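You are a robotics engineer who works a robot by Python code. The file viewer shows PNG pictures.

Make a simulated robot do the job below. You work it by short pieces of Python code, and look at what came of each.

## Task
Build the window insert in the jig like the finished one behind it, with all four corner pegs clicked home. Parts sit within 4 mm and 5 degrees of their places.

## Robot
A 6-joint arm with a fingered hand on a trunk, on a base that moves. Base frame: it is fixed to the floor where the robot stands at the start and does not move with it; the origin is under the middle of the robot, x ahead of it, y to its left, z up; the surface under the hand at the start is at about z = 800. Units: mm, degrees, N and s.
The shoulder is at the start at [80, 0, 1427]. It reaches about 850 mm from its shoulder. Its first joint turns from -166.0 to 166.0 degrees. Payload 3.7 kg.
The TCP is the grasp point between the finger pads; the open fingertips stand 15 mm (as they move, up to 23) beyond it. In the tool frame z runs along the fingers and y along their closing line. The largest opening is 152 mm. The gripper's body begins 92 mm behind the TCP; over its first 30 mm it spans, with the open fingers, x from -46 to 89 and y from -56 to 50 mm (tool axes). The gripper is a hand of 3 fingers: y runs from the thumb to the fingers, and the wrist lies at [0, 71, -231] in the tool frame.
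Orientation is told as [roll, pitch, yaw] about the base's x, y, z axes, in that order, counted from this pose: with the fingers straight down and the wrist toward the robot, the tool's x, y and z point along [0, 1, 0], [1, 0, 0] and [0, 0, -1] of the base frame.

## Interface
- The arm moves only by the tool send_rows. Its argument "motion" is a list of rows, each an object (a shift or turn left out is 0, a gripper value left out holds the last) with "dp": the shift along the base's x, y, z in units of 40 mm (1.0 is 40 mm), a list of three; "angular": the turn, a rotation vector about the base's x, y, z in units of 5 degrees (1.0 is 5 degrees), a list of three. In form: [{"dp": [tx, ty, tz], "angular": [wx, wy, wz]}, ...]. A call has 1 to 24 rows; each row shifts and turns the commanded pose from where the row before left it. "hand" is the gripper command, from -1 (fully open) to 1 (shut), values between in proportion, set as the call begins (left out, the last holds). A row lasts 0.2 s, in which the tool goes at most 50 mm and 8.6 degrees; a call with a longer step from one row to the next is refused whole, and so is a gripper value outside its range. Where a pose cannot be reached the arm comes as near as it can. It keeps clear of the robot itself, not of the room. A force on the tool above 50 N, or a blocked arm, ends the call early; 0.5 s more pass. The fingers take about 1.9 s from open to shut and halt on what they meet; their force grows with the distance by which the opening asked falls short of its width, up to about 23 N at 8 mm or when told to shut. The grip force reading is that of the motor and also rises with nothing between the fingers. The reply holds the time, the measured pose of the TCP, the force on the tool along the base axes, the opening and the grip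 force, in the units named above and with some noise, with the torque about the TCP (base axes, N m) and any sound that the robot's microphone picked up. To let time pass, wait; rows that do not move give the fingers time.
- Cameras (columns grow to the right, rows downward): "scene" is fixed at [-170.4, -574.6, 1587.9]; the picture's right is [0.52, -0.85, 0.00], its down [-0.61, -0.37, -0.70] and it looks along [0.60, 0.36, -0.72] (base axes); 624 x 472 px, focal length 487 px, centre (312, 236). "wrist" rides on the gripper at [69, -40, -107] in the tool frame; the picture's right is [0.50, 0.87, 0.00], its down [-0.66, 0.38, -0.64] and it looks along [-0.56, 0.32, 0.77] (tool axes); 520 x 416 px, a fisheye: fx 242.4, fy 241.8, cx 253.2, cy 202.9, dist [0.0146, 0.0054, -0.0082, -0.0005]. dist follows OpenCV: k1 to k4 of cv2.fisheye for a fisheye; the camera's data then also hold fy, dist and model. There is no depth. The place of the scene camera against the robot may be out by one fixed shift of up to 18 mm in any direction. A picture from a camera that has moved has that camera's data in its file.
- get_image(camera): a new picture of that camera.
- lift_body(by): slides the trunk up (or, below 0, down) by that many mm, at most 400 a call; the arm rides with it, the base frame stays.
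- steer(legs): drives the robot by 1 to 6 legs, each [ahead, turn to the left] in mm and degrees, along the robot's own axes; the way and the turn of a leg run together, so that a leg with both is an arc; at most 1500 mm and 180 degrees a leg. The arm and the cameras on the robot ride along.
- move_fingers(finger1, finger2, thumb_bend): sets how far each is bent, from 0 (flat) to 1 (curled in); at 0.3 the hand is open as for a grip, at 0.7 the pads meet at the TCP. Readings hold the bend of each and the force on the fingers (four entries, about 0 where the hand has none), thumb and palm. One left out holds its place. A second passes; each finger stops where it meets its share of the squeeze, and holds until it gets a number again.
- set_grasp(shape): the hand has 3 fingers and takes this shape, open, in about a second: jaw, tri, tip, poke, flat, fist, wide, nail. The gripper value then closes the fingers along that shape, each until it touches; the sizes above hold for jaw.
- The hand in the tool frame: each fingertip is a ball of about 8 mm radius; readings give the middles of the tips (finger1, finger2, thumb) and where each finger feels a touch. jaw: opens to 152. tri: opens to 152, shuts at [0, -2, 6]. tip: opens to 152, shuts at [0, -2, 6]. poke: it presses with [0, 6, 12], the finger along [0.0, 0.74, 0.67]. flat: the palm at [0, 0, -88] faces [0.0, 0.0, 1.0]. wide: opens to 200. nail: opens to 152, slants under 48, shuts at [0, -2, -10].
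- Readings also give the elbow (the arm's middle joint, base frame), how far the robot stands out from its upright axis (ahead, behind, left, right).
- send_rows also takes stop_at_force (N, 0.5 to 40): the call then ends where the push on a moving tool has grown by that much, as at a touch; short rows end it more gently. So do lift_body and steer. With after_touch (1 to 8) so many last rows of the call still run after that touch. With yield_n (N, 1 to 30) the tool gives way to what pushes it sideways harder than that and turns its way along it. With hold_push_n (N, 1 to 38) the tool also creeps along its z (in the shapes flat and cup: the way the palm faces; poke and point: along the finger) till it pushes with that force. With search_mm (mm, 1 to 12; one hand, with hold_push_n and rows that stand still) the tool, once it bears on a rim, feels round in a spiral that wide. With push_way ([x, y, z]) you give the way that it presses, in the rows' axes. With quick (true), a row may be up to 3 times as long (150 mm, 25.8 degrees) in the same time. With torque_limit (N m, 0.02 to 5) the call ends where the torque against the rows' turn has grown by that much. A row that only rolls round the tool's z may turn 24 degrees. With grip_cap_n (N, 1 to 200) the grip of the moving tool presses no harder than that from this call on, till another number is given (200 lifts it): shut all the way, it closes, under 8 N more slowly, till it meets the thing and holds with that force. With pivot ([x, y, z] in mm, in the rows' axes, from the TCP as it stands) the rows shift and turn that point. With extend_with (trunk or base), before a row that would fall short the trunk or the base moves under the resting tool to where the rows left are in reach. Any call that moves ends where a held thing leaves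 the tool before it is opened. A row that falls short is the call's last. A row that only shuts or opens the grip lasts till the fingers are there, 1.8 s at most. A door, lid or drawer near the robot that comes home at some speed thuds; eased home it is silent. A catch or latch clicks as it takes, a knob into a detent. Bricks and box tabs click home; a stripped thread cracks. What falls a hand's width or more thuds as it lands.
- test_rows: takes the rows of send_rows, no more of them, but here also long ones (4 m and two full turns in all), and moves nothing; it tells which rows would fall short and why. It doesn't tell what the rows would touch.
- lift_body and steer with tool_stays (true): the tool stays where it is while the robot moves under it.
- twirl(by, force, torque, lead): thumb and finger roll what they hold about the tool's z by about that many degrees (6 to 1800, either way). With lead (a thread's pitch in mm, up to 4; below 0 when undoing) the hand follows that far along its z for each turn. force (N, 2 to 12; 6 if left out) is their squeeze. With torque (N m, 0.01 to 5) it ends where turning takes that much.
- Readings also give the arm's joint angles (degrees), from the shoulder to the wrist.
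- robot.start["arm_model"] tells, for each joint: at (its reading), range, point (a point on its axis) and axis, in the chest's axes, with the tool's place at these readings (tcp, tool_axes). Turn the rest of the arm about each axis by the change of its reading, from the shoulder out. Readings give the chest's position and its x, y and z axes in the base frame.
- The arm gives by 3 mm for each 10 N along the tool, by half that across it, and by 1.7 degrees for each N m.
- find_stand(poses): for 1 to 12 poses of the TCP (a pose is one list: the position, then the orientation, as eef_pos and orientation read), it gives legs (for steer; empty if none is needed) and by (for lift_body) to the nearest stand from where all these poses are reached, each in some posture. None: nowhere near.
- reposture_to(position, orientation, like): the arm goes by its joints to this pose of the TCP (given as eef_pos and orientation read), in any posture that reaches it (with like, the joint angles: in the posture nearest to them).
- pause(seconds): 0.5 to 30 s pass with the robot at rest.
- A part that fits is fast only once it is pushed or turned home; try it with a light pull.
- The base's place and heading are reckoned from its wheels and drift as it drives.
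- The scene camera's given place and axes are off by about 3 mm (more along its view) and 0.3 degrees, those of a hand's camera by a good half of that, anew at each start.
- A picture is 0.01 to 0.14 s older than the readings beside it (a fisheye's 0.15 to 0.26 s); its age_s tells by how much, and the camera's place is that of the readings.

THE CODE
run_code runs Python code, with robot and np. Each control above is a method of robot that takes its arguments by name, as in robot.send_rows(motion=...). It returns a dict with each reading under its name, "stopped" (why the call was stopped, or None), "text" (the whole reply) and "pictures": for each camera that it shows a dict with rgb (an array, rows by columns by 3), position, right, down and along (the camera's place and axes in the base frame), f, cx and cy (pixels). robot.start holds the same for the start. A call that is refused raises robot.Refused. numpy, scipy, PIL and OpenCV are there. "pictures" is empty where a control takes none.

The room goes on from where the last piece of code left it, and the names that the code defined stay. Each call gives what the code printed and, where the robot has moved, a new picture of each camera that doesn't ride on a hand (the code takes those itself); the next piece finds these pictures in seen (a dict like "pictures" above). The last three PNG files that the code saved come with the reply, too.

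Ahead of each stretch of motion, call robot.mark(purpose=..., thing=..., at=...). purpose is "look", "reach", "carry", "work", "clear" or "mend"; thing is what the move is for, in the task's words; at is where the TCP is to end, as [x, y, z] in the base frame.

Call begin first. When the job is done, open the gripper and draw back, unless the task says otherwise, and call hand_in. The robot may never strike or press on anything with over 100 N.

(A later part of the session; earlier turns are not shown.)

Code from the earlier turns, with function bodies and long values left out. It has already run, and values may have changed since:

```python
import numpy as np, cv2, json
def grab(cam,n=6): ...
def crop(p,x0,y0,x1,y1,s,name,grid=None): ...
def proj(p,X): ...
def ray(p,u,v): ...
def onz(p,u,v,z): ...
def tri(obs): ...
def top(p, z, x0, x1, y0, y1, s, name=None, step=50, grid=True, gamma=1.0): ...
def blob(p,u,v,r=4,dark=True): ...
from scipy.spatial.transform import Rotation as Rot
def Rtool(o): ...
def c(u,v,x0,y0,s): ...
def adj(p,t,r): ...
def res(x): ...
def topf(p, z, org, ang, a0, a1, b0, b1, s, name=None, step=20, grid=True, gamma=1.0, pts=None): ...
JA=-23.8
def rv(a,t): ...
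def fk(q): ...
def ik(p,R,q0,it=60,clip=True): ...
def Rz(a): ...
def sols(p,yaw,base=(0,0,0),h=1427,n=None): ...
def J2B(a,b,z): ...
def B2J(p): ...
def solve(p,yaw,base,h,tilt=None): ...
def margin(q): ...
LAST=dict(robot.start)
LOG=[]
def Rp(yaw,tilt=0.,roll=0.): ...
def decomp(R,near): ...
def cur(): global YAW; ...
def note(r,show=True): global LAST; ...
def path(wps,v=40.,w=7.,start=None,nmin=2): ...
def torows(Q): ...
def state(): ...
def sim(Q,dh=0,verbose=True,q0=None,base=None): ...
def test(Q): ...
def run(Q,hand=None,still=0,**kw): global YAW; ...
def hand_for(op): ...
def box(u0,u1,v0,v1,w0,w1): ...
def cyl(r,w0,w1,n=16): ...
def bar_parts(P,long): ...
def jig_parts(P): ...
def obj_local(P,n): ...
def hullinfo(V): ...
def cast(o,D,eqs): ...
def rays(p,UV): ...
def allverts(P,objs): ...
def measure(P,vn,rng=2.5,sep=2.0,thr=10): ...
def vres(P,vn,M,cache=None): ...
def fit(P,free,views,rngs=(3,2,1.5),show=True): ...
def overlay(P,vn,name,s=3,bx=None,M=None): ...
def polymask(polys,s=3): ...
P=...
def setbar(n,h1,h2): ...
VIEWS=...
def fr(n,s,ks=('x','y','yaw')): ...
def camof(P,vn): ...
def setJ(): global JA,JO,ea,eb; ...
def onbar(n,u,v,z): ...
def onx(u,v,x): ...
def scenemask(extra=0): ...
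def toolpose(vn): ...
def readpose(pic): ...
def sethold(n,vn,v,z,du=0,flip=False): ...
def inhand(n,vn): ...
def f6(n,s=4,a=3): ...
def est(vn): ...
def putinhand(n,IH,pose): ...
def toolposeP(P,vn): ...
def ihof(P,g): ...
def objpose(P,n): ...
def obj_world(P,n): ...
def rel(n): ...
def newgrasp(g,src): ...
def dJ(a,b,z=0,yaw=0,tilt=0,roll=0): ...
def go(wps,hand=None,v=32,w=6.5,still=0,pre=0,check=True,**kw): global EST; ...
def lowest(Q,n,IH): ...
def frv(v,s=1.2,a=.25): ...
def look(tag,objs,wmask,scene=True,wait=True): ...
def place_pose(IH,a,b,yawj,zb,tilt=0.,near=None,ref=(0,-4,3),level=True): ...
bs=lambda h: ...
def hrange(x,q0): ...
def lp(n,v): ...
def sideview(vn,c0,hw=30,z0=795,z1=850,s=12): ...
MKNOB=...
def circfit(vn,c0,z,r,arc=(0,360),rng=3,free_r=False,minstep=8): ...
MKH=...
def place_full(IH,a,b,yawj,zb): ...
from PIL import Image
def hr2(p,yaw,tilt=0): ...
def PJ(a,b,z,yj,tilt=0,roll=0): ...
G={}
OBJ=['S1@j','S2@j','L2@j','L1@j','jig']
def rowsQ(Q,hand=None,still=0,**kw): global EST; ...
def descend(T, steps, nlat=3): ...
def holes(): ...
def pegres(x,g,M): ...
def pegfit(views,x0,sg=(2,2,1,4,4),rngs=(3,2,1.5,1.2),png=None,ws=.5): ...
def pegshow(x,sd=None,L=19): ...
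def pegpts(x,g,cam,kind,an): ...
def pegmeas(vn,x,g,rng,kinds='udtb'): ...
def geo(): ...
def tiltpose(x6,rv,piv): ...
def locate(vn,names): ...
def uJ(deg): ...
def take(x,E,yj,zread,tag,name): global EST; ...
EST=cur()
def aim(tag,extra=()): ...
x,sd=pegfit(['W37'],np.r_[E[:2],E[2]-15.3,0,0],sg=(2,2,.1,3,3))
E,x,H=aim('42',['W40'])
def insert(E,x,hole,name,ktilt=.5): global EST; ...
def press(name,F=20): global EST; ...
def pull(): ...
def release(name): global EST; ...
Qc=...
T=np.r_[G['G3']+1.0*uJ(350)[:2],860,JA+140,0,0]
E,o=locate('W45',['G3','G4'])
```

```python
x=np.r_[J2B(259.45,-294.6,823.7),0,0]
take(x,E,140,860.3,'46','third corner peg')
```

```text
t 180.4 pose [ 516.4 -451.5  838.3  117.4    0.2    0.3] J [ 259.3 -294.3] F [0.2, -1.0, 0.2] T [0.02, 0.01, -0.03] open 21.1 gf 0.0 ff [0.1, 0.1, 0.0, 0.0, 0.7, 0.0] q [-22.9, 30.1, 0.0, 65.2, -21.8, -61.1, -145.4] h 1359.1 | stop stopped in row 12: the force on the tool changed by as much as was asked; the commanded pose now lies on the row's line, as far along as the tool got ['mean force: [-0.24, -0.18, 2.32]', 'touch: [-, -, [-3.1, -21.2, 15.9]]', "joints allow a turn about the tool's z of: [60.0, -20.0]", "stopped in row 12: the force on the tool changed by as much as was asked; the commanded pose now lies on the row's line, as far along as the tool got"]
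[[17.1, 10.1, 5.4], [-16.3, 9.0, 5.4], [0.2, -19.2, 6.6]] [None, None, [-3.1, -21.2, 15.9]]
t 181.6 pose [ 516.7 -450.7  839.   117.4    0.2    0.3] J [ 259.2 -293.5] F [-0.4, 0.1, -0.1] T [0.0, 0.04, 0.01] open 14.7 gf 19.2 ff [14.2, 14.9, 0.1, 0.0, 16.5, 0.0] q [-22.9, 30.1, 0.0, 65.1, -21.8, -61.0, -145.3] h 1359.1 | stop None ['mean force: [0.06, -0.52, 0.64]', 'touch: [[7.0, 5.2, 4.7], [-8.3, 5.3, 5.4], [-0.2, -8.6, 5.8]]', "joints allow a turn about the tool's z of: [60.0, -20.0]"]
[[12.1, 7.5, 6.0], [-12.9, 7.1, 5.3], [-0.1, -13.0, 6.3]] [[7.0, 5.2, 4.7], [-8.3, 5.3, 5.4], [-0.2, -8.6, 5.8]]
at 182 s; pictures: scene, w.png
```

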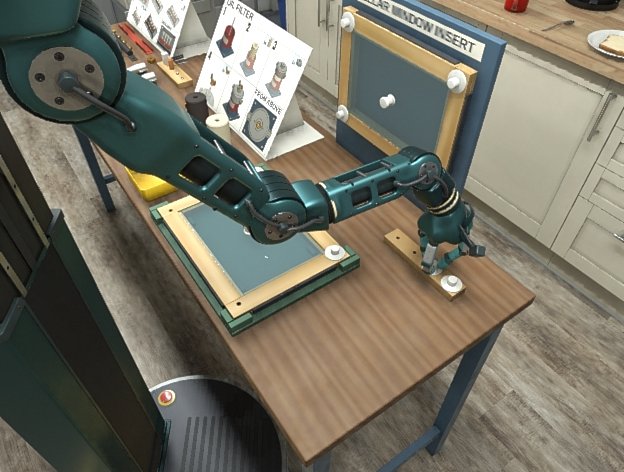

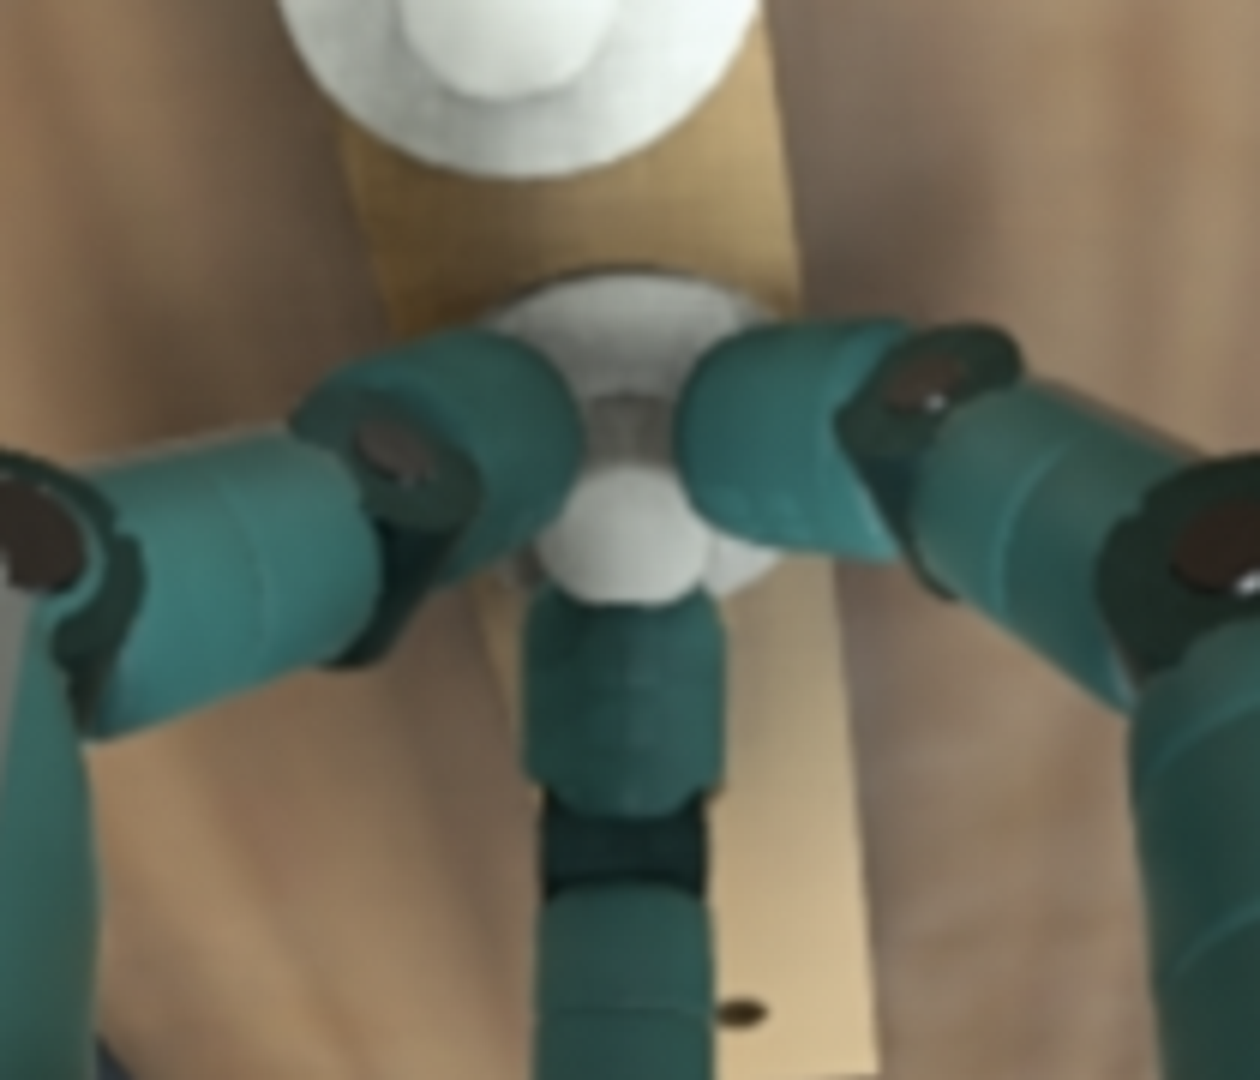

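```python
EST=cur()
T=PJ(-111.8,157.3,873,176); T[:2]+=1.0*uJ(176+210)[:2]
robot.mark(purpose='carry',thing='third corner peg',at=(T[:3]+[0,0,-20]).round(1).tolist())
r=rowsQ([EST+dJ(0,0,z) for z in (0,2,6,13,21)],stop_at_force=10)
if r['stopped'] is None:
    r=go([EST+dJ(-10,10,22),PJ(70,-70,898,158),PJ(-100,143,887,175),T],v=38,still=3)
    print(r['fingertips'],r.get('touch'))
look('47',OBJ,MKH,wait=False)
E,x,H=aim('47',['W42','S42'])
```

```text
t 183.1 pose [ 515.9 -452.6  859.9  117.4    0.2    0.3] J [ 259.2 -295.6] F [0.5, 0.1, 0.4] T [0.0, 0.01, -0.02] open 15.4 gf 21.2 ff [18.6, 19.5, 0.0, 0.0, 20.3, 0.1] q [-22.8, 30.2, 0.0, 69.4, -20.9, -65.1, -147.3] h 1359.1 | stop None ['touch: [[6.6, 4.8, 4.8], [-8.2, 4.3, 4.9], [-0.2, -8.8, 6.5]]', "joints allow a turn about the tool's z of: [70.0, -20.0]"]
t 187.3 pose [349.9 108.7 870.8 153.2  -0.3   0. ] J [-111.1  157.7] F [-0.7, -0.2, -0.2] T [0.02, 0.05, 0.02] open 15.5 gf 21.7 ff [17.9, 19.6, 0.0, 0.0, 19.9, 0.1] q [-110.4, 8.5, 0.0, 106.0, -40.6, -103.6, -112.2] h 1359.1 | stop None ['mean force: [-0.1, 0.25, -0.17]', 'touch: [[6.3, 4.6, 4.5], [-7.6, 4.9, 5.3], [0.5, -9.0, 4.9]]', "joints allow a turn about the tool's z of: [20.0, -60.0]"]
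[[12.1, 7.5, 6.0], [-12.9, 7.1, 5.3], [0.2, -14.5, 4.9]] [[6.3, 4.6, 4.5], [-7.6, 4.9, 5.3], [0.5, -9.0, 4.9]]
{'W47': (288, 0, 0.06), 'S47': (317, 3, 0.08), 'W42': (266, 1, 0.14), 'S42': (309, 4, 0.07)}
W47.x=0.29(0.66), W47.y=-1.47(0.61), W47.z=1.14(0.46), W47.rx=-0.24(0.22), W47.ry=-0.02(0.20), W47.rz=-0.04(0.10), S1@j.x=0.01(0.26), S1@j.y=157.22(0.10), S1@j.yaw=180.00(0.07), L1@j.x=112.82(0.14), L1@j.y=0.06(0.38), L1@j.yaw=90.00(0.08), S2@j.x=0.12(0.26), S2@j.y=-156.29(0.18), S2@j.yaw=-0.06(0.10), L2@j.x=-112.17(0.18), L2@j.y=1.03(0.40), L2@j.yaw=-90.00(0.08)
tool [350.38 108.42 872.16 153.23  -0.24   0.11] [-110.57  157.65] read [349.9 108.7 870.8 153.2  -0.3   0. ]
{'FLS': [111.69, 157.21], 'NLS': [-111.67, 157.23], 'NRS': [-111.55, -156.17], 'FRS': [111.8, -156.4], 'FRL': [112.82, -156.44], 'FLL': [112.81, 156.55], 'NLL': [-112.18, 157.53], 'NRL': [-112.16, -155.46]}
disc J [-111.41  157.58] z 856.88 tilt [-0.3  0.8] tip J [-111.59  157.42] sd [0.09 0.09 0.1  0.34 0.47]
at 187 s; pictures: scene, b.png, w.png
```

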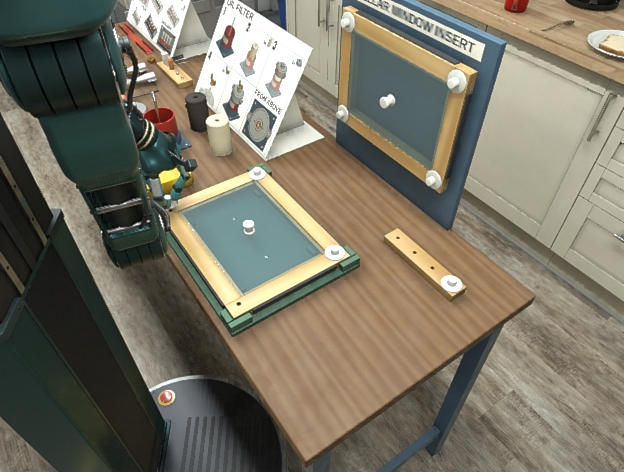

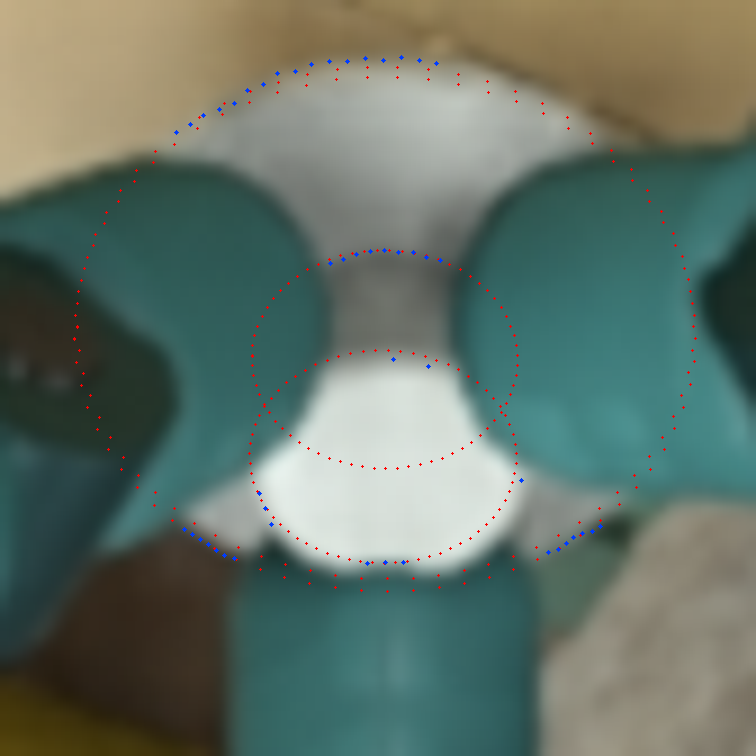

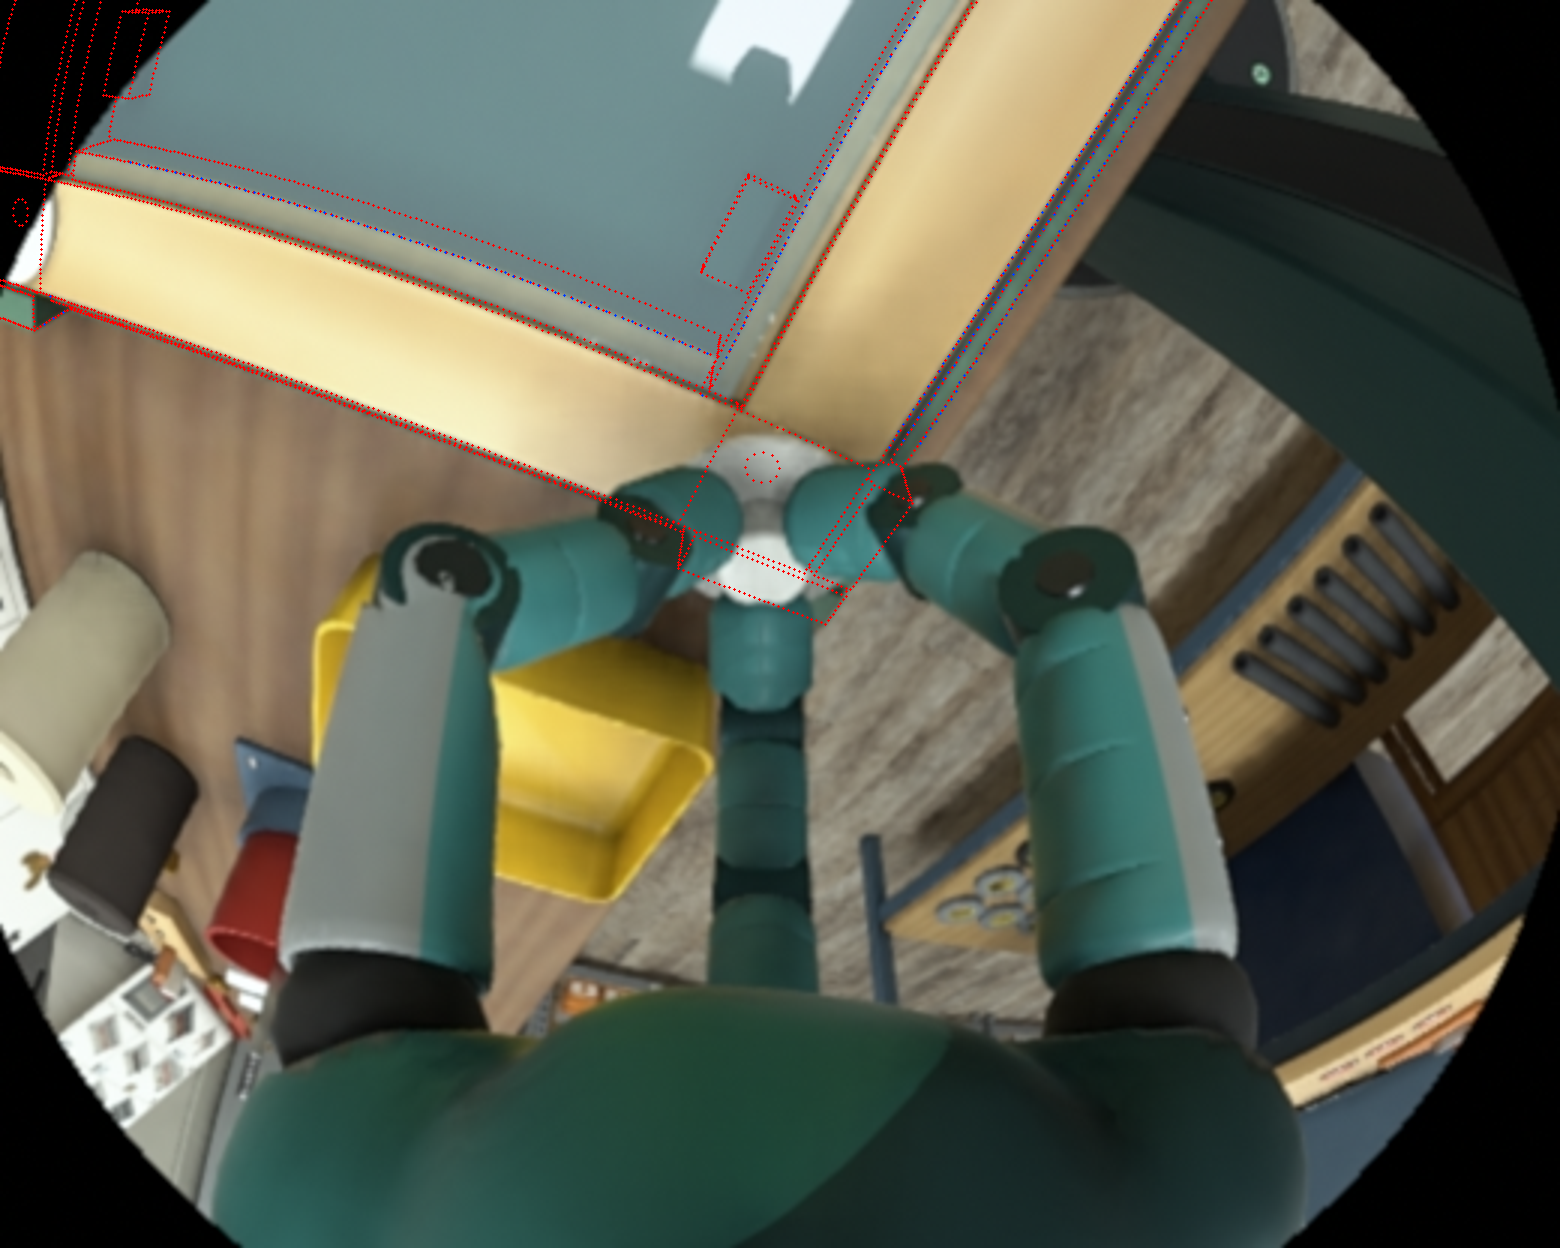

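```python
if insert(E,x,(-111.7,157.3),'third corner peg'):
    if press('third corner peg'):
        look('48',OBJ,MKH,wait=False); pull()
look('49',OBJ,MKH,wait=False)
crop(VIEWS['W49']['pic'],150,80,360,260,6,'w.png')
if 'S48' in VIEWS:
    a=VIEWS['S48']['pic']['rgb'].astype(int); b=VIEWS['S49']['pic']['rgb'].astype(int)
    Image.fromarray(np.clip(128+2*(b-a),0,255).astype(np.uint8)).crop((140,130,400,350)).resize((1040,880),Image.BICUBIC).save('d.png')
```

```text
[[350.38 108.42 872.16 153.23  -0.24   0.11]
 [349.95 108.26 867.5  153.23   0.05  -0.19]
 [349.95 108.26 851.   153.23   0.05  -0.19]]
t 190.5 pose [350.4 107.9 855.2 153.    0.   -0.4] J [-110.3  157.2] F [0.0, 0.6, -1.0] T [0.01, 0.0, 0.01] open 15.6 gf 22.3 ff [18.5, 20.9, 0.0, 0.1, 19.9, 0.1] q [-110.5, 7.4, 0.0, 103.8, -40.3, -100.7, -109.6] h 1359.0 | stop stopped in row 13: the force on the tool changed by as much as was asked; the commanded pose now lies on the row's line, as far along as the tool got ['touch: [[7.4, 5.4, 5.0], [-7.9, 5.0, 5.7], [0.1, -9.5, 4.9]]', "joints allow a turn about the tool's z of: [20.0, -60.0]", "stopped in row 13: the force on the tool changed by as much as was asked; the commanded pose now lies on the row's line, as far along as the tool got"]
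[[12.1, 7.5, 6.0], [-12.9, 7.1, 5.3], [0.2, -14.5, 4.9]] [[7.4, 5.4, 5.0], [-7.9, 5.0, 5.7], [0.1, -9.5, 4.9]]
t 192.1 pose [350.2 107.9 849.7 153.    0.7  -0.5] J [-110.5  157.1] F [-2.3, -2.8, 20.8] T [-0.15, -0.03, -0.01] open 16.2 gf 23.2 ff [26.3, 26.8, 0.0, 0.0, 32.8, 0.1] q [-110.8, 7.3, 0.0, 102.2, -40.7, -99.4, -108.4] h 1358.4 | stop None ['mean force: [-1.87, -1.32, 13.2]', 'touch: [[8.1, 5.1, 5.7], [-8.0, 5.1, 6.6], [0.7, -9.3, 8.4]]', "joints allow a turn about the tool's z of: [30.0, -60.0]", 'heard: snap']
t 193.9 pose [349.9 107.6 853.2 153.1   0.1  -0.2] J [-110.7  156.7] F [-1.0, 0.5, -2.5] T [0.03, 0.0, 0.02] open 15.6 gf 22.5 ff [20.0, 22.0, 0.0, 0.1, 21.0, 0.0] q [-110.5, 7.3, 0.0, 103.3, -40.4, -100.4, -109.4] h 1358.4 | stop None ['mean force: [-0.09, -0.02, -3.39]', 'touch: [[7.4, 4.8, 5.6], [-8.2, 4.5, 5.3], [0.9, -7.9, 4.9]]', "joints allow a turn about the tool's z of: [20.0, -60.0]"]
at 194 s; pictures: scene, w.png, d.png
```

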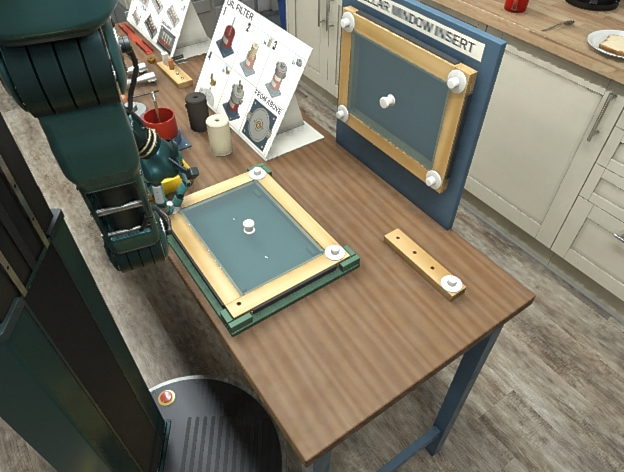

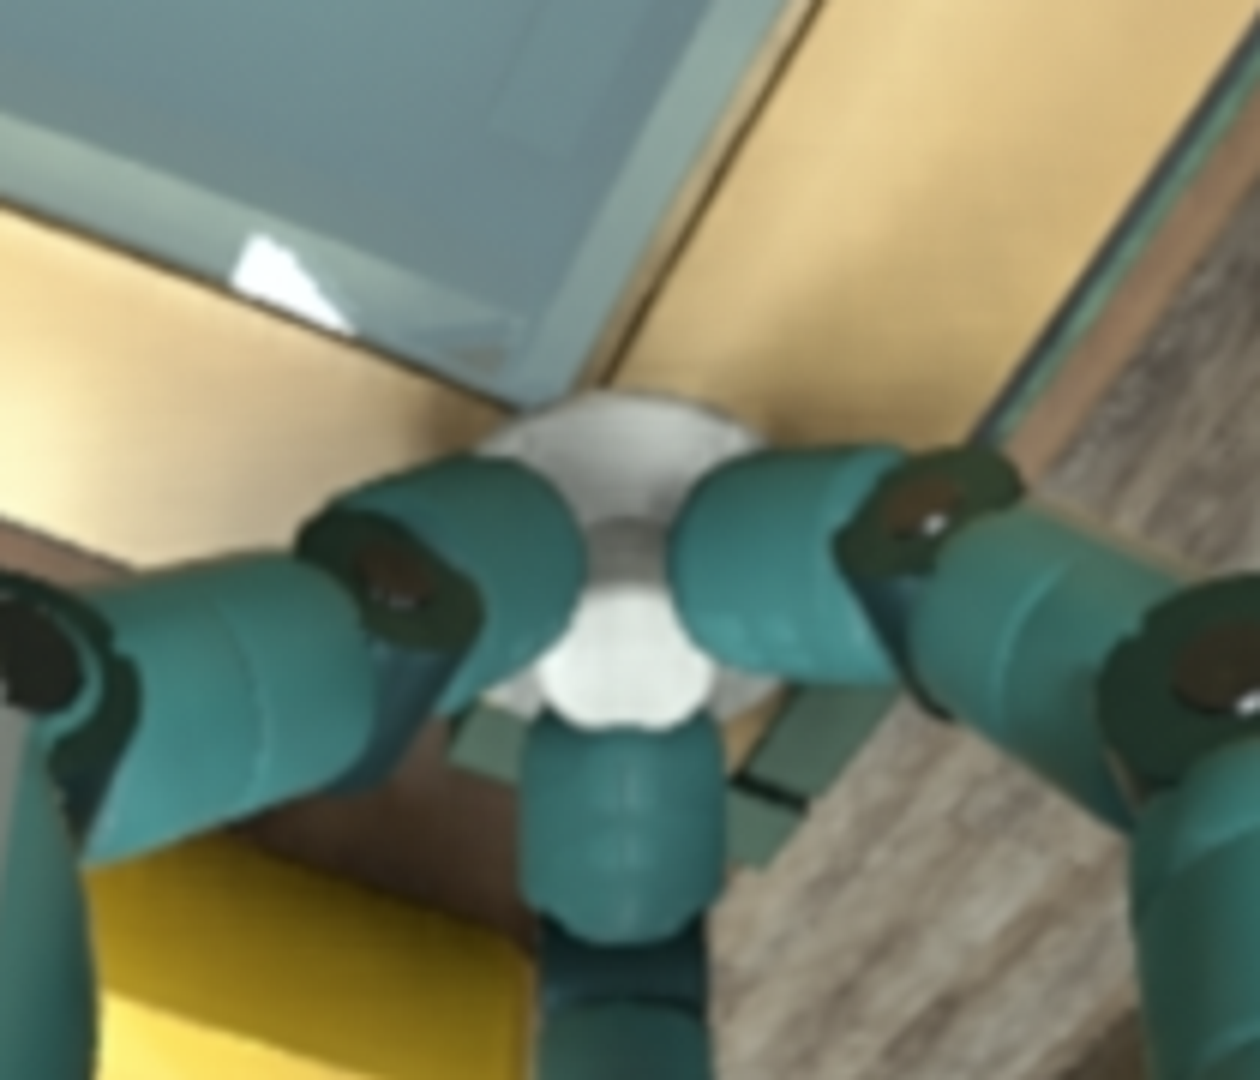

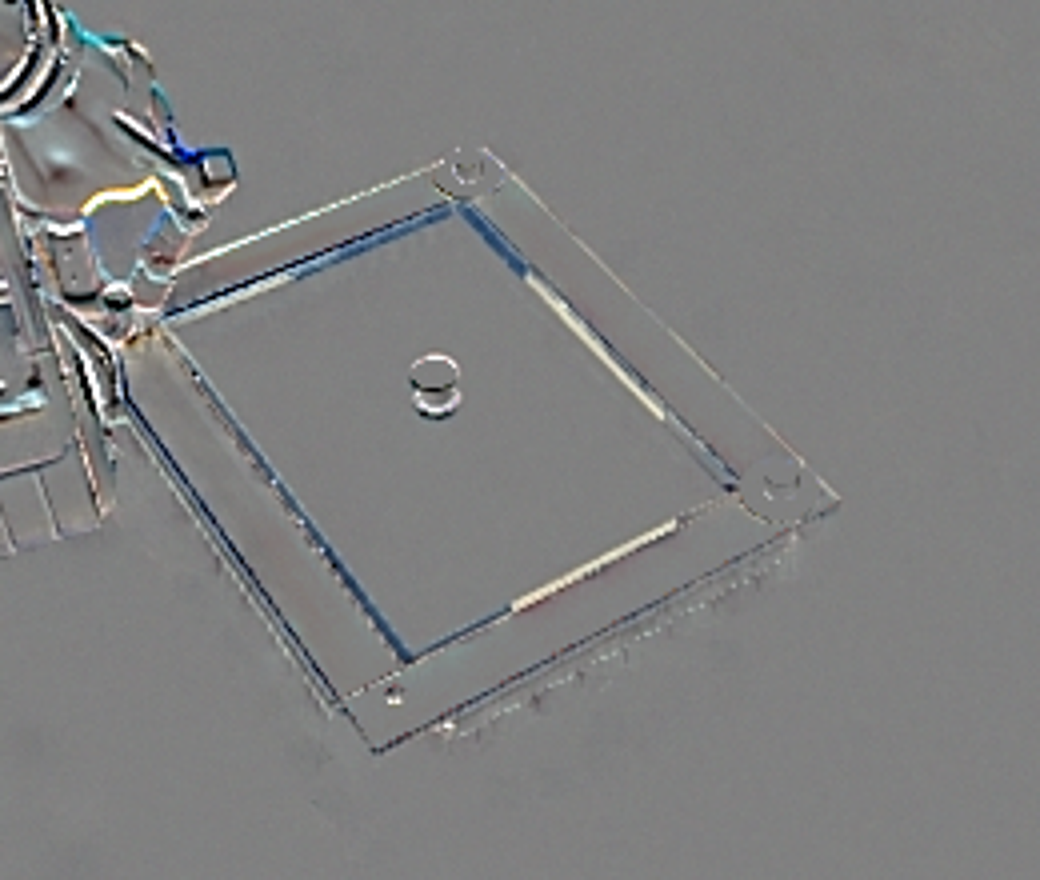

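```python
ch,hd=state(); B=Rz(hd)
def tangent(vn,uv):
    p=camof(P,vn); d=rays(p,np.array([uv],float))[0]; o=B.T@(p['position']-ch); d=B.T@d; return o[:2].round(0),(d[:2]/np.linalg.norm(d[:2])).round(3)
for vn,uv in [('S49',(60,215)),('S49',(160,415)),('S49',(118,400)),('S49',(50,290)),('W47',(1300/3,330/3)),('W47',(1500/3,510/3)),('W47',(1400/3,205/3)),('W47',(1400/3,140/3))]:
    o,d=tangent(vn,uv); print(vn,uv,o,d,'x at y=-60,0,60:',[round(o[0]+d[0]/d[1]*(y-o[1])) for y in(-100,-60,0,60,100)])
for yj in (110,120,135):
  for z in (850,890):
    q,e,el,rho=solve(J2B(-112,-156,z),JA+yj,(ch[0],ch[1],hd),ch[2]); print(yj,z,q.round(),'elbow chest frame',(B.T@(el-ch)).round())
print('now',(B.T@(np.array(LAST['elbow'])-ch)).round())
print([ (l['clock'],(B.T@(np.array(l['elbow'])-np.array(l['chest position']))).round()) for l in LOG if 'elbow' in l and abs(l['robot x, y, heading'][2]+55.5)<1 and (B.T@(np.array(l['elbow'])-np.array(l['chest position'])))[0]<60][:20])
crop(VIEWS['S49']['pic'],0,0,312,472,3,'s.png')
```

```text
S49 (60, 215) [ 306. -464.] [-0.546  0.838] x at y=-60,0,60: [69, 43, 4, -35, -61]
S49 (160, 415) [ 306. -464.] [-0.547  0.837] x at y=-60,0,60: [68, 42, 3, -36, -63]
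S49 (118, 400) [ 306. -464.] [-0.625  0.781] x at y=-60,0,60: [15, -17, -65, -113, -145]
S49 (50, 290) [ 306. -464.] [-0.625  0.78 ] x at y=-60,0,60: [14, -18, -66, -114, -146]
W47 (433.3333333333333, 110.0) [ 93. 308.] [-0.72  -0.694] x at y=-60,0,60: [-330, -289, -227, -164, -123]
W47 (500.0, 170.0) [ 93. 308.] [-0.74  -0.673] x at y=-60,0,60: [-356, -312, -246, -180, -136]
W47 (466.6666666666667, 68.33333333333333) [ 93. 308.] [-0.493 -0.87 ] x at y=-60,0,60: [-138, -116, -82, -48, -25]
W47 (466.6666666666667, 46.666666666666664) [ 93. 308.] [-0.396 -0.918] x at y=-60,0,60: [-83, -66, -40, -14, 3]
110 850 [ -66.  -26.  134.  -42. -112.  -91.] elbow chest frame [  32. -110. -321.]
110 890 [ -66.  -24.  141.  -45. -119.  -99.] elbow chest frame [  36. -100. -325.]
120 850 [ -67.  -29.  135.  -42. -105.  -97.] elbow chest frame [  28. -123. -316.]
120 890 [ -67.  -27.  143.  -44. -112. -104.] elbow chest frame [  32. -114. -320.]
135 850 [ -67.  -32.  136.  -39.  -94. -107.] elbow chest frame [  19. -141. -307.]
135 890 [ -67.  -31.  145.  -40. -101. -114.] elbow chest frame [  23. -133. -311.]
now [  53.   71. -334.]
[(187.3, array([  48.,   78., -334.])), (190.5, array([  52.,   77., -334.])), (192.1, array([  53.,   74., -334.])), (193.9, array([  53.,   71., -334.]))]
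at 194 s; pictures: s.png
```

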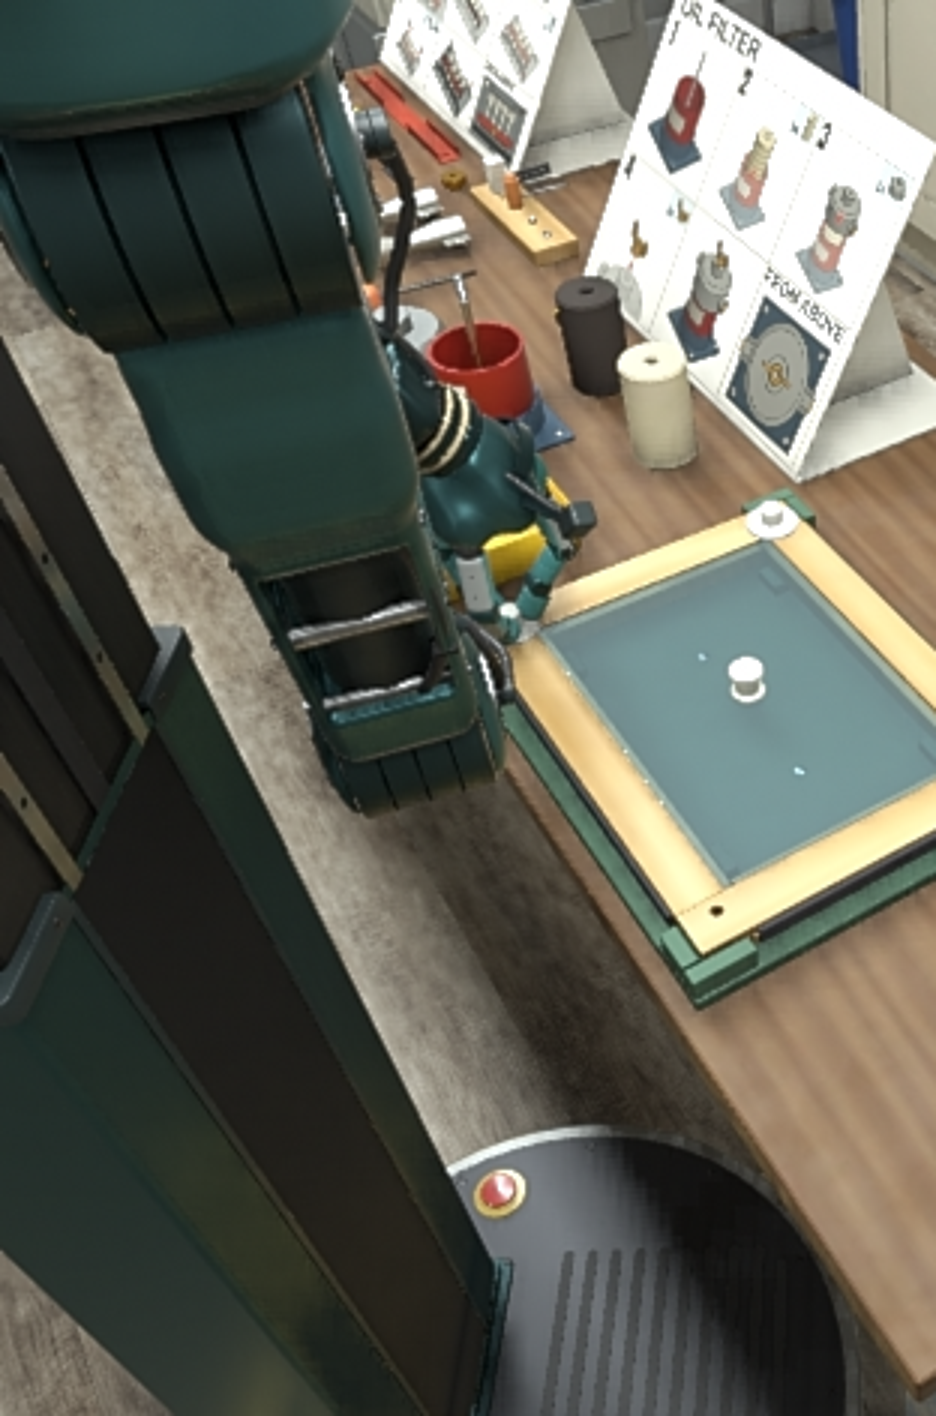

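```python
def release(name,d=2.0):
    global EST
    robot.mark(purpose='clear',thing=name,at=(cur()[:3]+[0,0,30]).round(1).tolist())
    rowsQ([EST,EST+dJ(0,0,-.3*d),EST+dJ(0,0,-.7*d),EST+dJ(0,0,-d)],still=1)
    note(robot.send_rows(motion=[{'dp':[0,0,0]}]*2,hand=hand_for(26))); EST=cur()
G['G4']=J2B(259.2,-345.6,0)[:2]
release('third corner peg',4.0)
T=np.r_[G['G4']+1.0*uJ(335)[:2],861,JA+125,0,0]
wps=[EST+dJ(0,0,14),EST+dJ(16,-20,32,-2),PJ(70,-85,892,152),PJ(245,-326,877,126),T]
Q=path(wps,start=EST,v=40); print(len(Q)); sim(Q[::3])
robot.mark(purpose='reach',thing='fourth corner peg',at=np.r_[G['G4'],838].round(1).tolist())
r=go(wps,v=40,still=2)
look('50',OBJ,MKNOB|MKH,wait=False)
Image.fromarray(VIEWS['W50']['pic']['rgb']).resize((1560,1248),Image.LANCZOS).save('w.png')
print(LAST['fingertips'])
E,o=locate('W50',['G4'])
```

```text
t 194.8 pose [349.8 108.9 849.6 153.1   0.2  -0.2] J [-111.3  157.9] F [0.2, 0.4, -1.0] T [0.01, -0.04, 0.0] open 15.6 gf 21.7 ff [20.1, 21.9, 0.0, 0.0, 22.1, 0.0] q [-110.6, 7.3, 0.0, 102.7, -40.4, -99.9, -108.9] h 1358.4 | stop None ['touch: [[6.6, 5.7, 5.2], [-7.9, 4.9, 4.6], [0.0, -8.7, 4.3]]', "joints allow a turn about the tool's z of: [20.0, -60.0]"]
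t 196.3 pose [349.8 108.4 850.4 153.1   0.2  -0.2] J [-111.1  157.4] F [-0.3, 0.2, 0.2] T [0.01, 0.0, -0.03] open 25.0 gf 0.1 ff [0.3, 0.7, 0.0, 0.1, 0.0, 0.0] q [-110.5, 7.3, 0.0, 102.8, -40.4, -100.0, -109.0] h 1358.4 | stop None ['mean force: [-0.14, -0.1, -0.02]', 'touch: [-, [-14.6, 13.1, 14.8], -]', "joints allow a turn about the tool's z of: [20.0, -60.0]"]
20
[350 108 850 153   0   0] [-111    7  103  -40 -100 -109] e0.0 m14.9 [ 138  -72 1024]
[364  55 885 149   0   0] [-103    5  114  -41 -105 -117] e0.0 m10.5 [ 136  -90 1021]
[392 -57 890 140   0   0] [ -83   -1  121  -37 -100 -126] e0.0 m14.7 [ 122 -122 1017]
[ 419 -169  892  131    0    0] [ -60    0  121  -31  -94 -136] e0.0 m21.0 [ 131 -133 1017]
[ 445 -281  891  120    0    0] [ -41    8  111  -27  -89 -142] e0.0 m26.4 [ 172 -157 1025]
[ 471 -393  885  109    0    0] [ -27   19   93  -26  -82 -141] e0.0 m31.2 [ 223 -206 1048]
[ 495 -490  869  103    0    0] [ -19   33   66  -27  -69 -136] e0.0 m35.8 [ 267 -264 1091]
t 200.8 pose [ 498.6 -499.6  861.1  102.2    0.2   -0.3] J [ 261.5 -345.6] F [0.3, -0.1, 0.5] T [-0.01, 0.01, -0.02] open 26.7 gf 0.1 ff [0.0, 0.0, 0.0, 0.0, 0.0, 0.0] q [-18.6, 34.9, 0.0, 61.3, -27.3, -66.1, -134.7] h 1358.4 | stop None ['mean force: [0.41, -0.02, -0.31]', "joints allow a turn about the tool's z of: [50.0, -30.0]"]
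[[18.0, 9.2, 5.5], [-19.3, 10.9, 5.9], [-0.3, -21.4, 6.3]]
{'W50': (180, 0, 0.07)}
W50.x=0.25(1.09), W50.y=-0.31(0.92), W50.z=0.20(0.93), W50.rx=0.03(0.10), W50.ry=0.07(0.16), W50.rz=-0.09(0.16)
tool [ 499.12 -497.68  860.87  102.16   -0.05   -0.11] [ 261.21 -343.61] read [ 498.6 -499.6  861.1  102.2    0.2   -0.3]
G4 disc J [ 258.62 -344.85] z 822.39 tilt [-0.1  0.1] tip J [ 258.61 -344.91] sd None
   free z disc J [ 258.35 -345.46] z 823.81 tilt [-0.2  0.3] tip J [ 258.28 -345.56] sd None
at 201 s; pictures: scene, w.png, a.png
```

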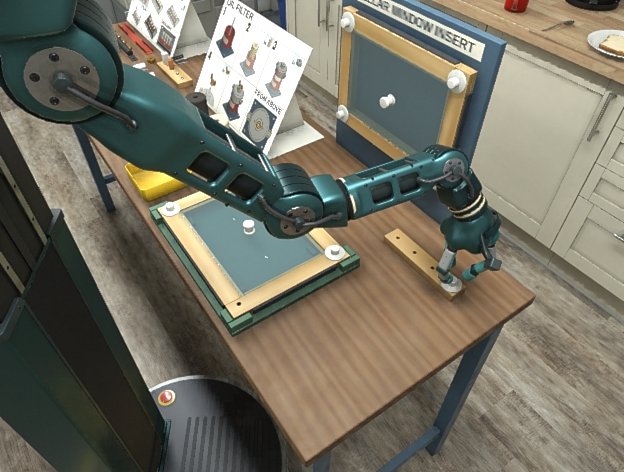

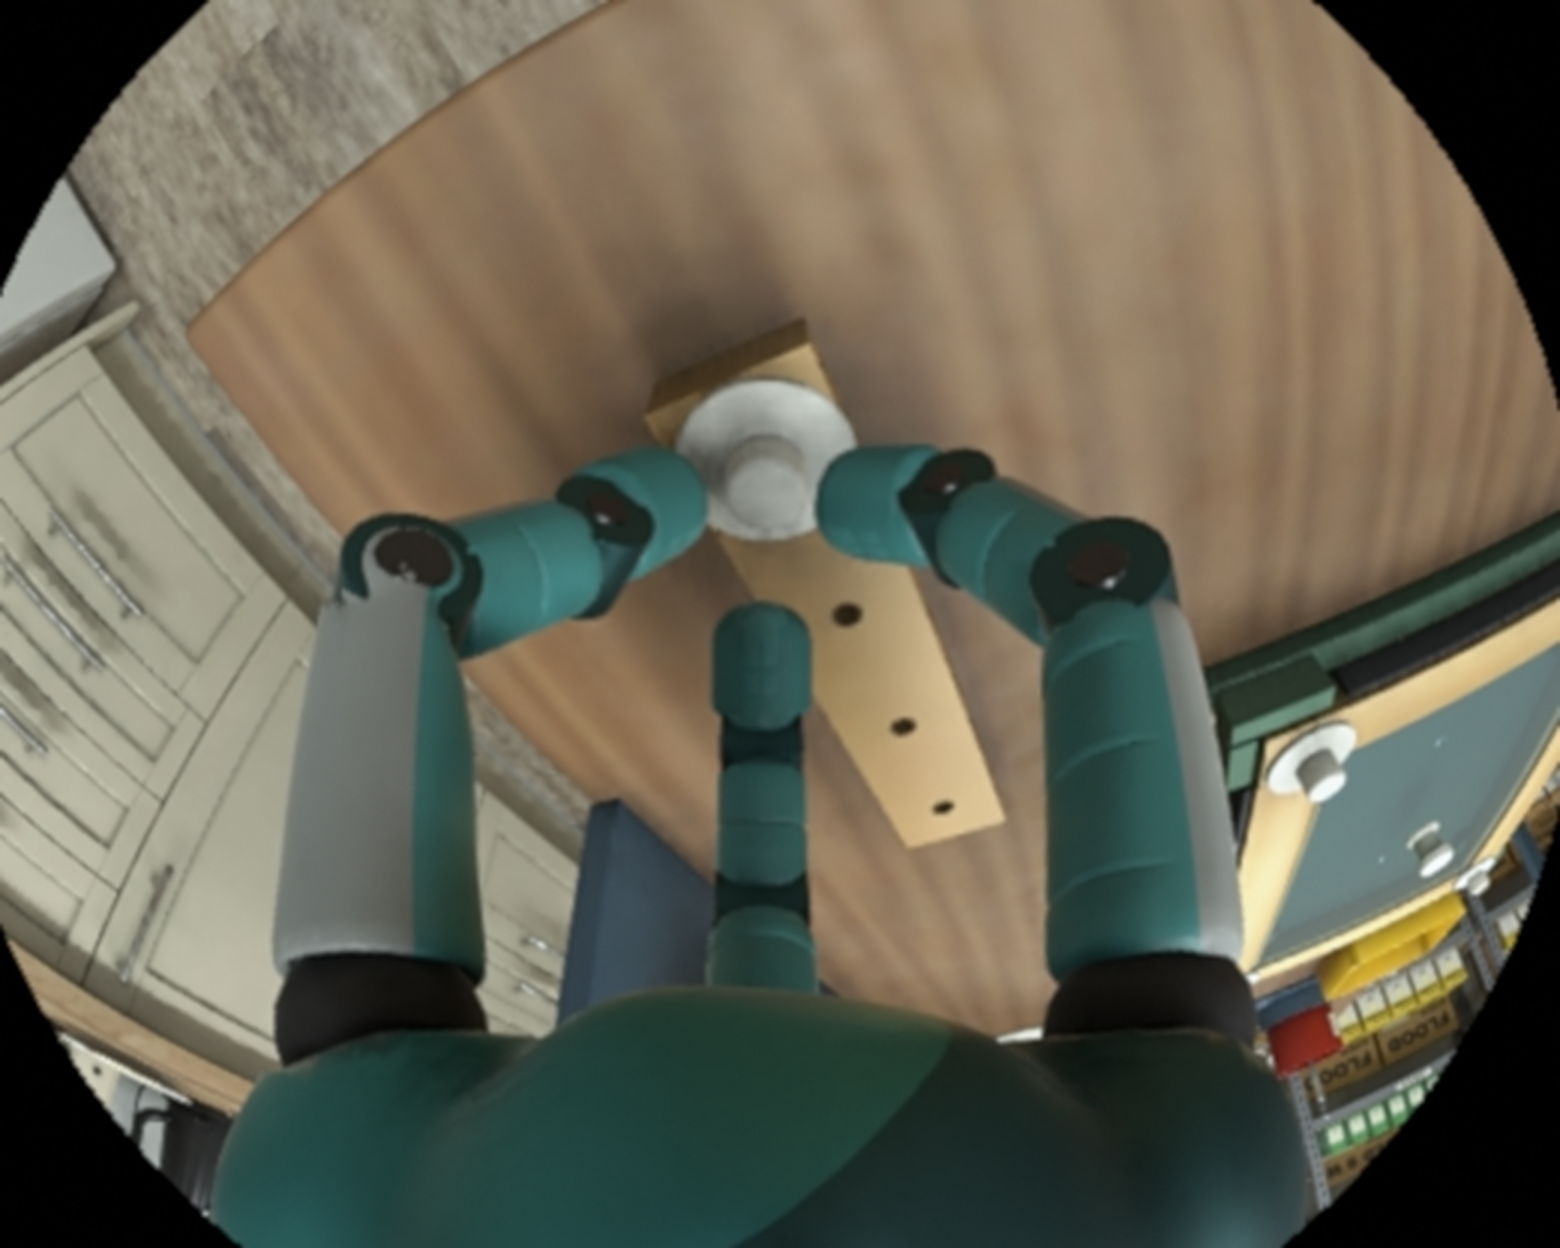

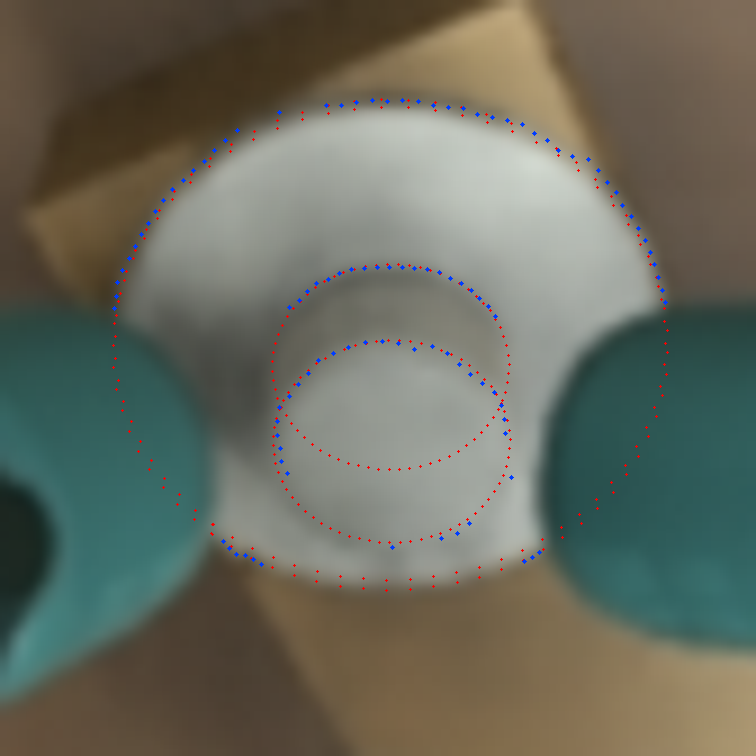

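```python
x=np.r_[J2B(258.5,-345.1,823),0,0]
take(x,E,125,860.5,'51','fourth corner peg')
```

```text
t 203.3 pose [ 495.3 -500.6  838.3  102.3    0.2   -0.2] J [ 258.8 -347.8] F [0.7, -0.2, 1.5] T [-0.03, 0.03, 0.02] open 21.9 gf 0.0 ff [1.5, 0.1, 0.0, 0.0, 0.0, 0.0] q [-18.2, 34.8, 0.0, 56.6, -28.2, -61.7, -132.7] h 1358.4 | stop None ['mean force: [-0.44, 0.67, 1.24]', 'touch: [[14.6, 8.8, 15.2], -, -]', "joints allow a turn about the tool's z of: [40.0, -30.0]"]
[[15.5, 9.4, 6.0], [-16.6, 10.2, 5.4], [0.9, -17.9, 6.5]] [[14.6, 8.8, 15.2], None, None]
t 204.8 pose [ 495.5 -500.7  837.9  102.3    0.2   -0.3] J [ 259.  -347.8] F [0.1, 0.2, 0.7] T [-0.01, -0.03, -0.01] open 15.4 gf 12.8 ff [8.7, 10.7, 0.0, 0.0, 9.3, 0.0] q [-18.2, 34.8, 0.0, 56.6, -28.1, -61.6, -132.7] h 1358.4 | stop None ['mean force: [0.34, -0.12, 1.19]', 'touch: [[6.8, 5.1, 5.7], [-8.4, 6.1, 7.4], [-0.1, -8.3, 6.0]]', "joints allow a turn about the tool's z of: [40.0, -30.0]"]
[[12.4, 7.2, 5.2], [-13.2, 7.9, 6.0], [-0.1, -12.9, 4.5]] [[6.8, 5.1, 5.7], [-8.4, 6.1, 7.4], [-0.1, -8.3, 6.0]]
at 205 s; pictures: scene, w.png
```

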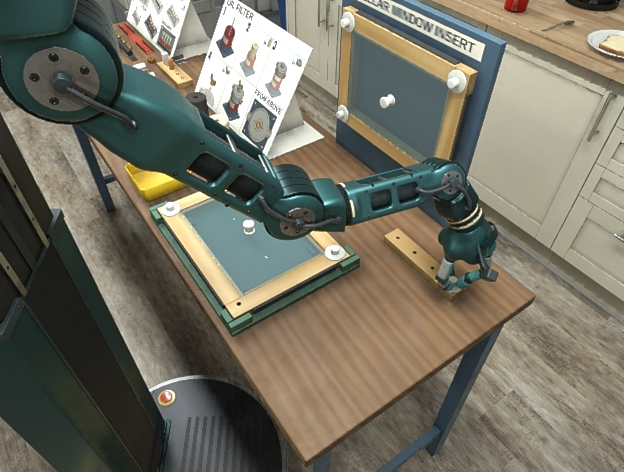

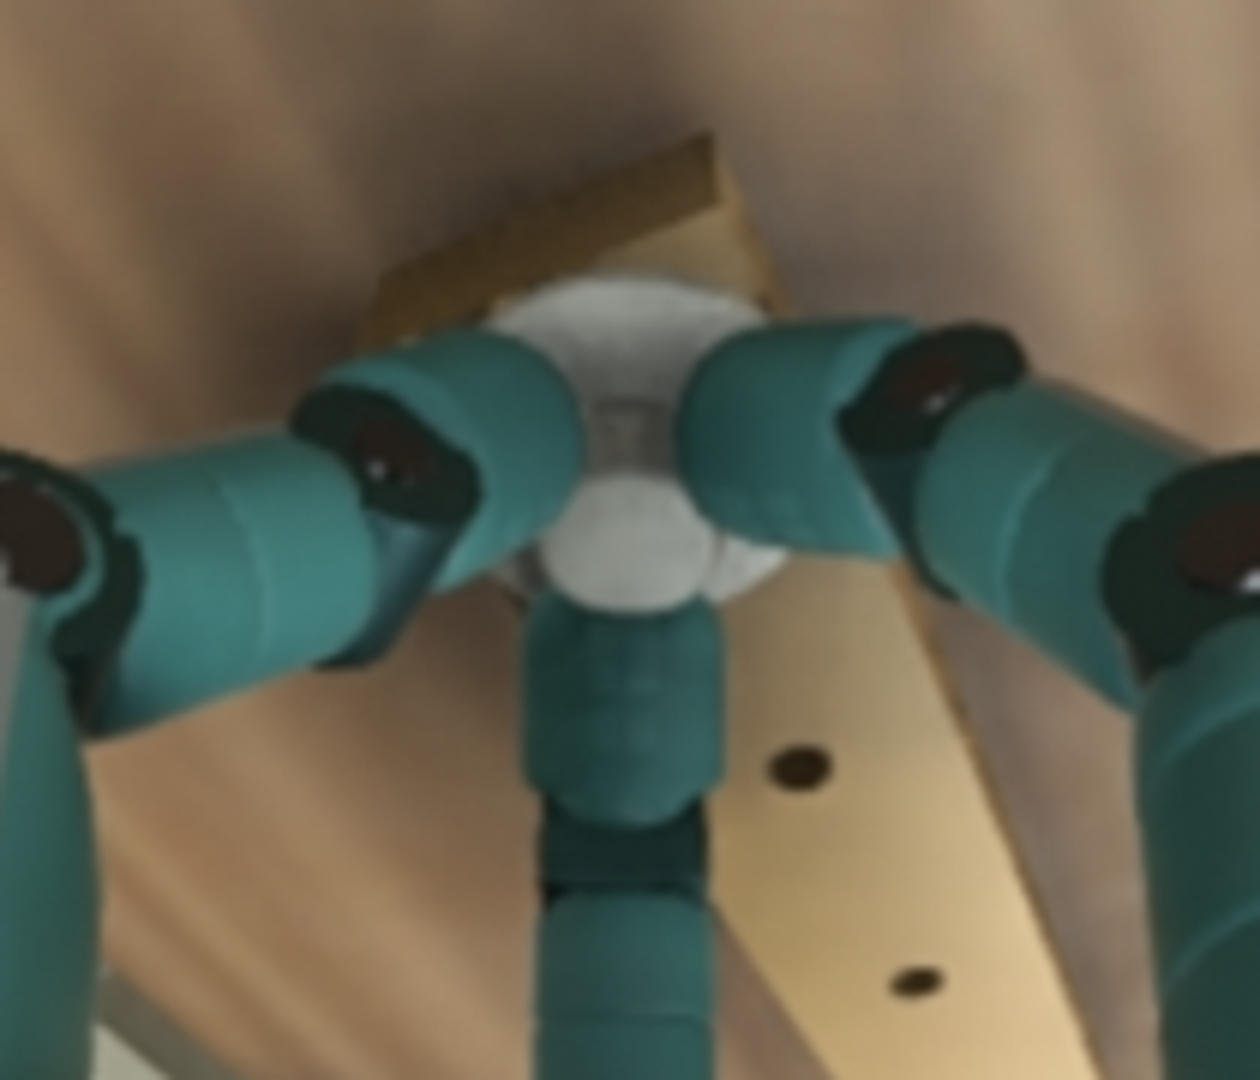

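```python
def clear(Q,q0=None):
    qs=sim(Q,verbose=False,q0=q0); out=[]
    col=np.array([[-54,y] for y in np.linspace(-88,88,30)]+[[x,-88] for x in np.linspace(-200,-54,20)])
    for q in qs:
        el=fk(q)[2][2]; az=np.radians(-q[0]); u=np.array([np.cos(az),np.sin(az)]); n=np.array([u[1],-u[0]]); d=col-el[:2]
        out.append(round(float(np.hypot(np.maximum(abs(d@u)-55,0),np.maximum(abs(d@n)-60,0)).min())))
    return out,qs
EST=cur(); st=EST+dJ(0,0,21)
T=PJ(-111.8,-156,871,125); T[:2]+=1.0*uJ(335)[:2]
for nm,w in dict(straight=[st+dJ(-12,6,16),PJ(70,-250,884,125),PJ(-98,-163,878,125),T],arc=[st+dJ(-12,8,18),PJ(90,-225,888,125),PJ(-20,-160,884,125),PJ(-98,-154,877,125),T]).items():
    Q=path(w,start=st,v=34); c_,qs=clear(Q); print(nm,len(Q),c_); print(qs[::2].round().astype(int).tolist()); test(np.r_[[EST],Q])
print('NL reference',clear([PJ(-111.7,157.3,851,176)],q0=np.array([-110,7,103,-40,-100,-109.]))[0])
```

```text
straight 16 [274, 268, 251, 222, 194, 167, 139, 111, 83, 56, 31, 8, 0, 1, 20, 29]
[[-18, 34, 62, -27, -66, -135], [-19, 30, 74, -26, -73, -138], [-21, 19, 93, -26, -81, -140], [-24, 9, 108, -28, -87, -140], [-28, -1, 120, -30, -91, -138], [-35, -11, 130, -33, -94, -132], [-47, -21, 137, -37, -98, -122], [-63, -28, 140, -41, -104, -108]]
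every row is in reach
fingertips at the last pose, as now bent (base frame): [[215.0, -177.0, 866.0], [240.0, -171.0, 865.0], [231.0, -194.0, 866.0]]
arc 16 [274, 268, 252, 223, 195, 167, 141, 115, 90, 67, 47, 30, 16, 15, 25, 29]
[[-18, 34, 62, -27, -66, -135], [-19, 30, 74, -26, -73, -138], [-23, 19, 93, -27, -83, -139], [-28, 10, 107, -30, -89, -137], [-35, 1, 119, -33, -95, -133], [-45, -7, 127, -37, -100, -126], [-56, -17, 135, -40, -104, -117], [-65, -27, 140, -42, -106, -107]]
every row is in reach
fingertips at the last pose, as now bent (base frame): [[215.0, -177.0, 866.0], [241.0, -170.0, 865.0], [231.0, -194.0, 866.0]]
NL reference [34]
at 205 s; pictures: scene
```

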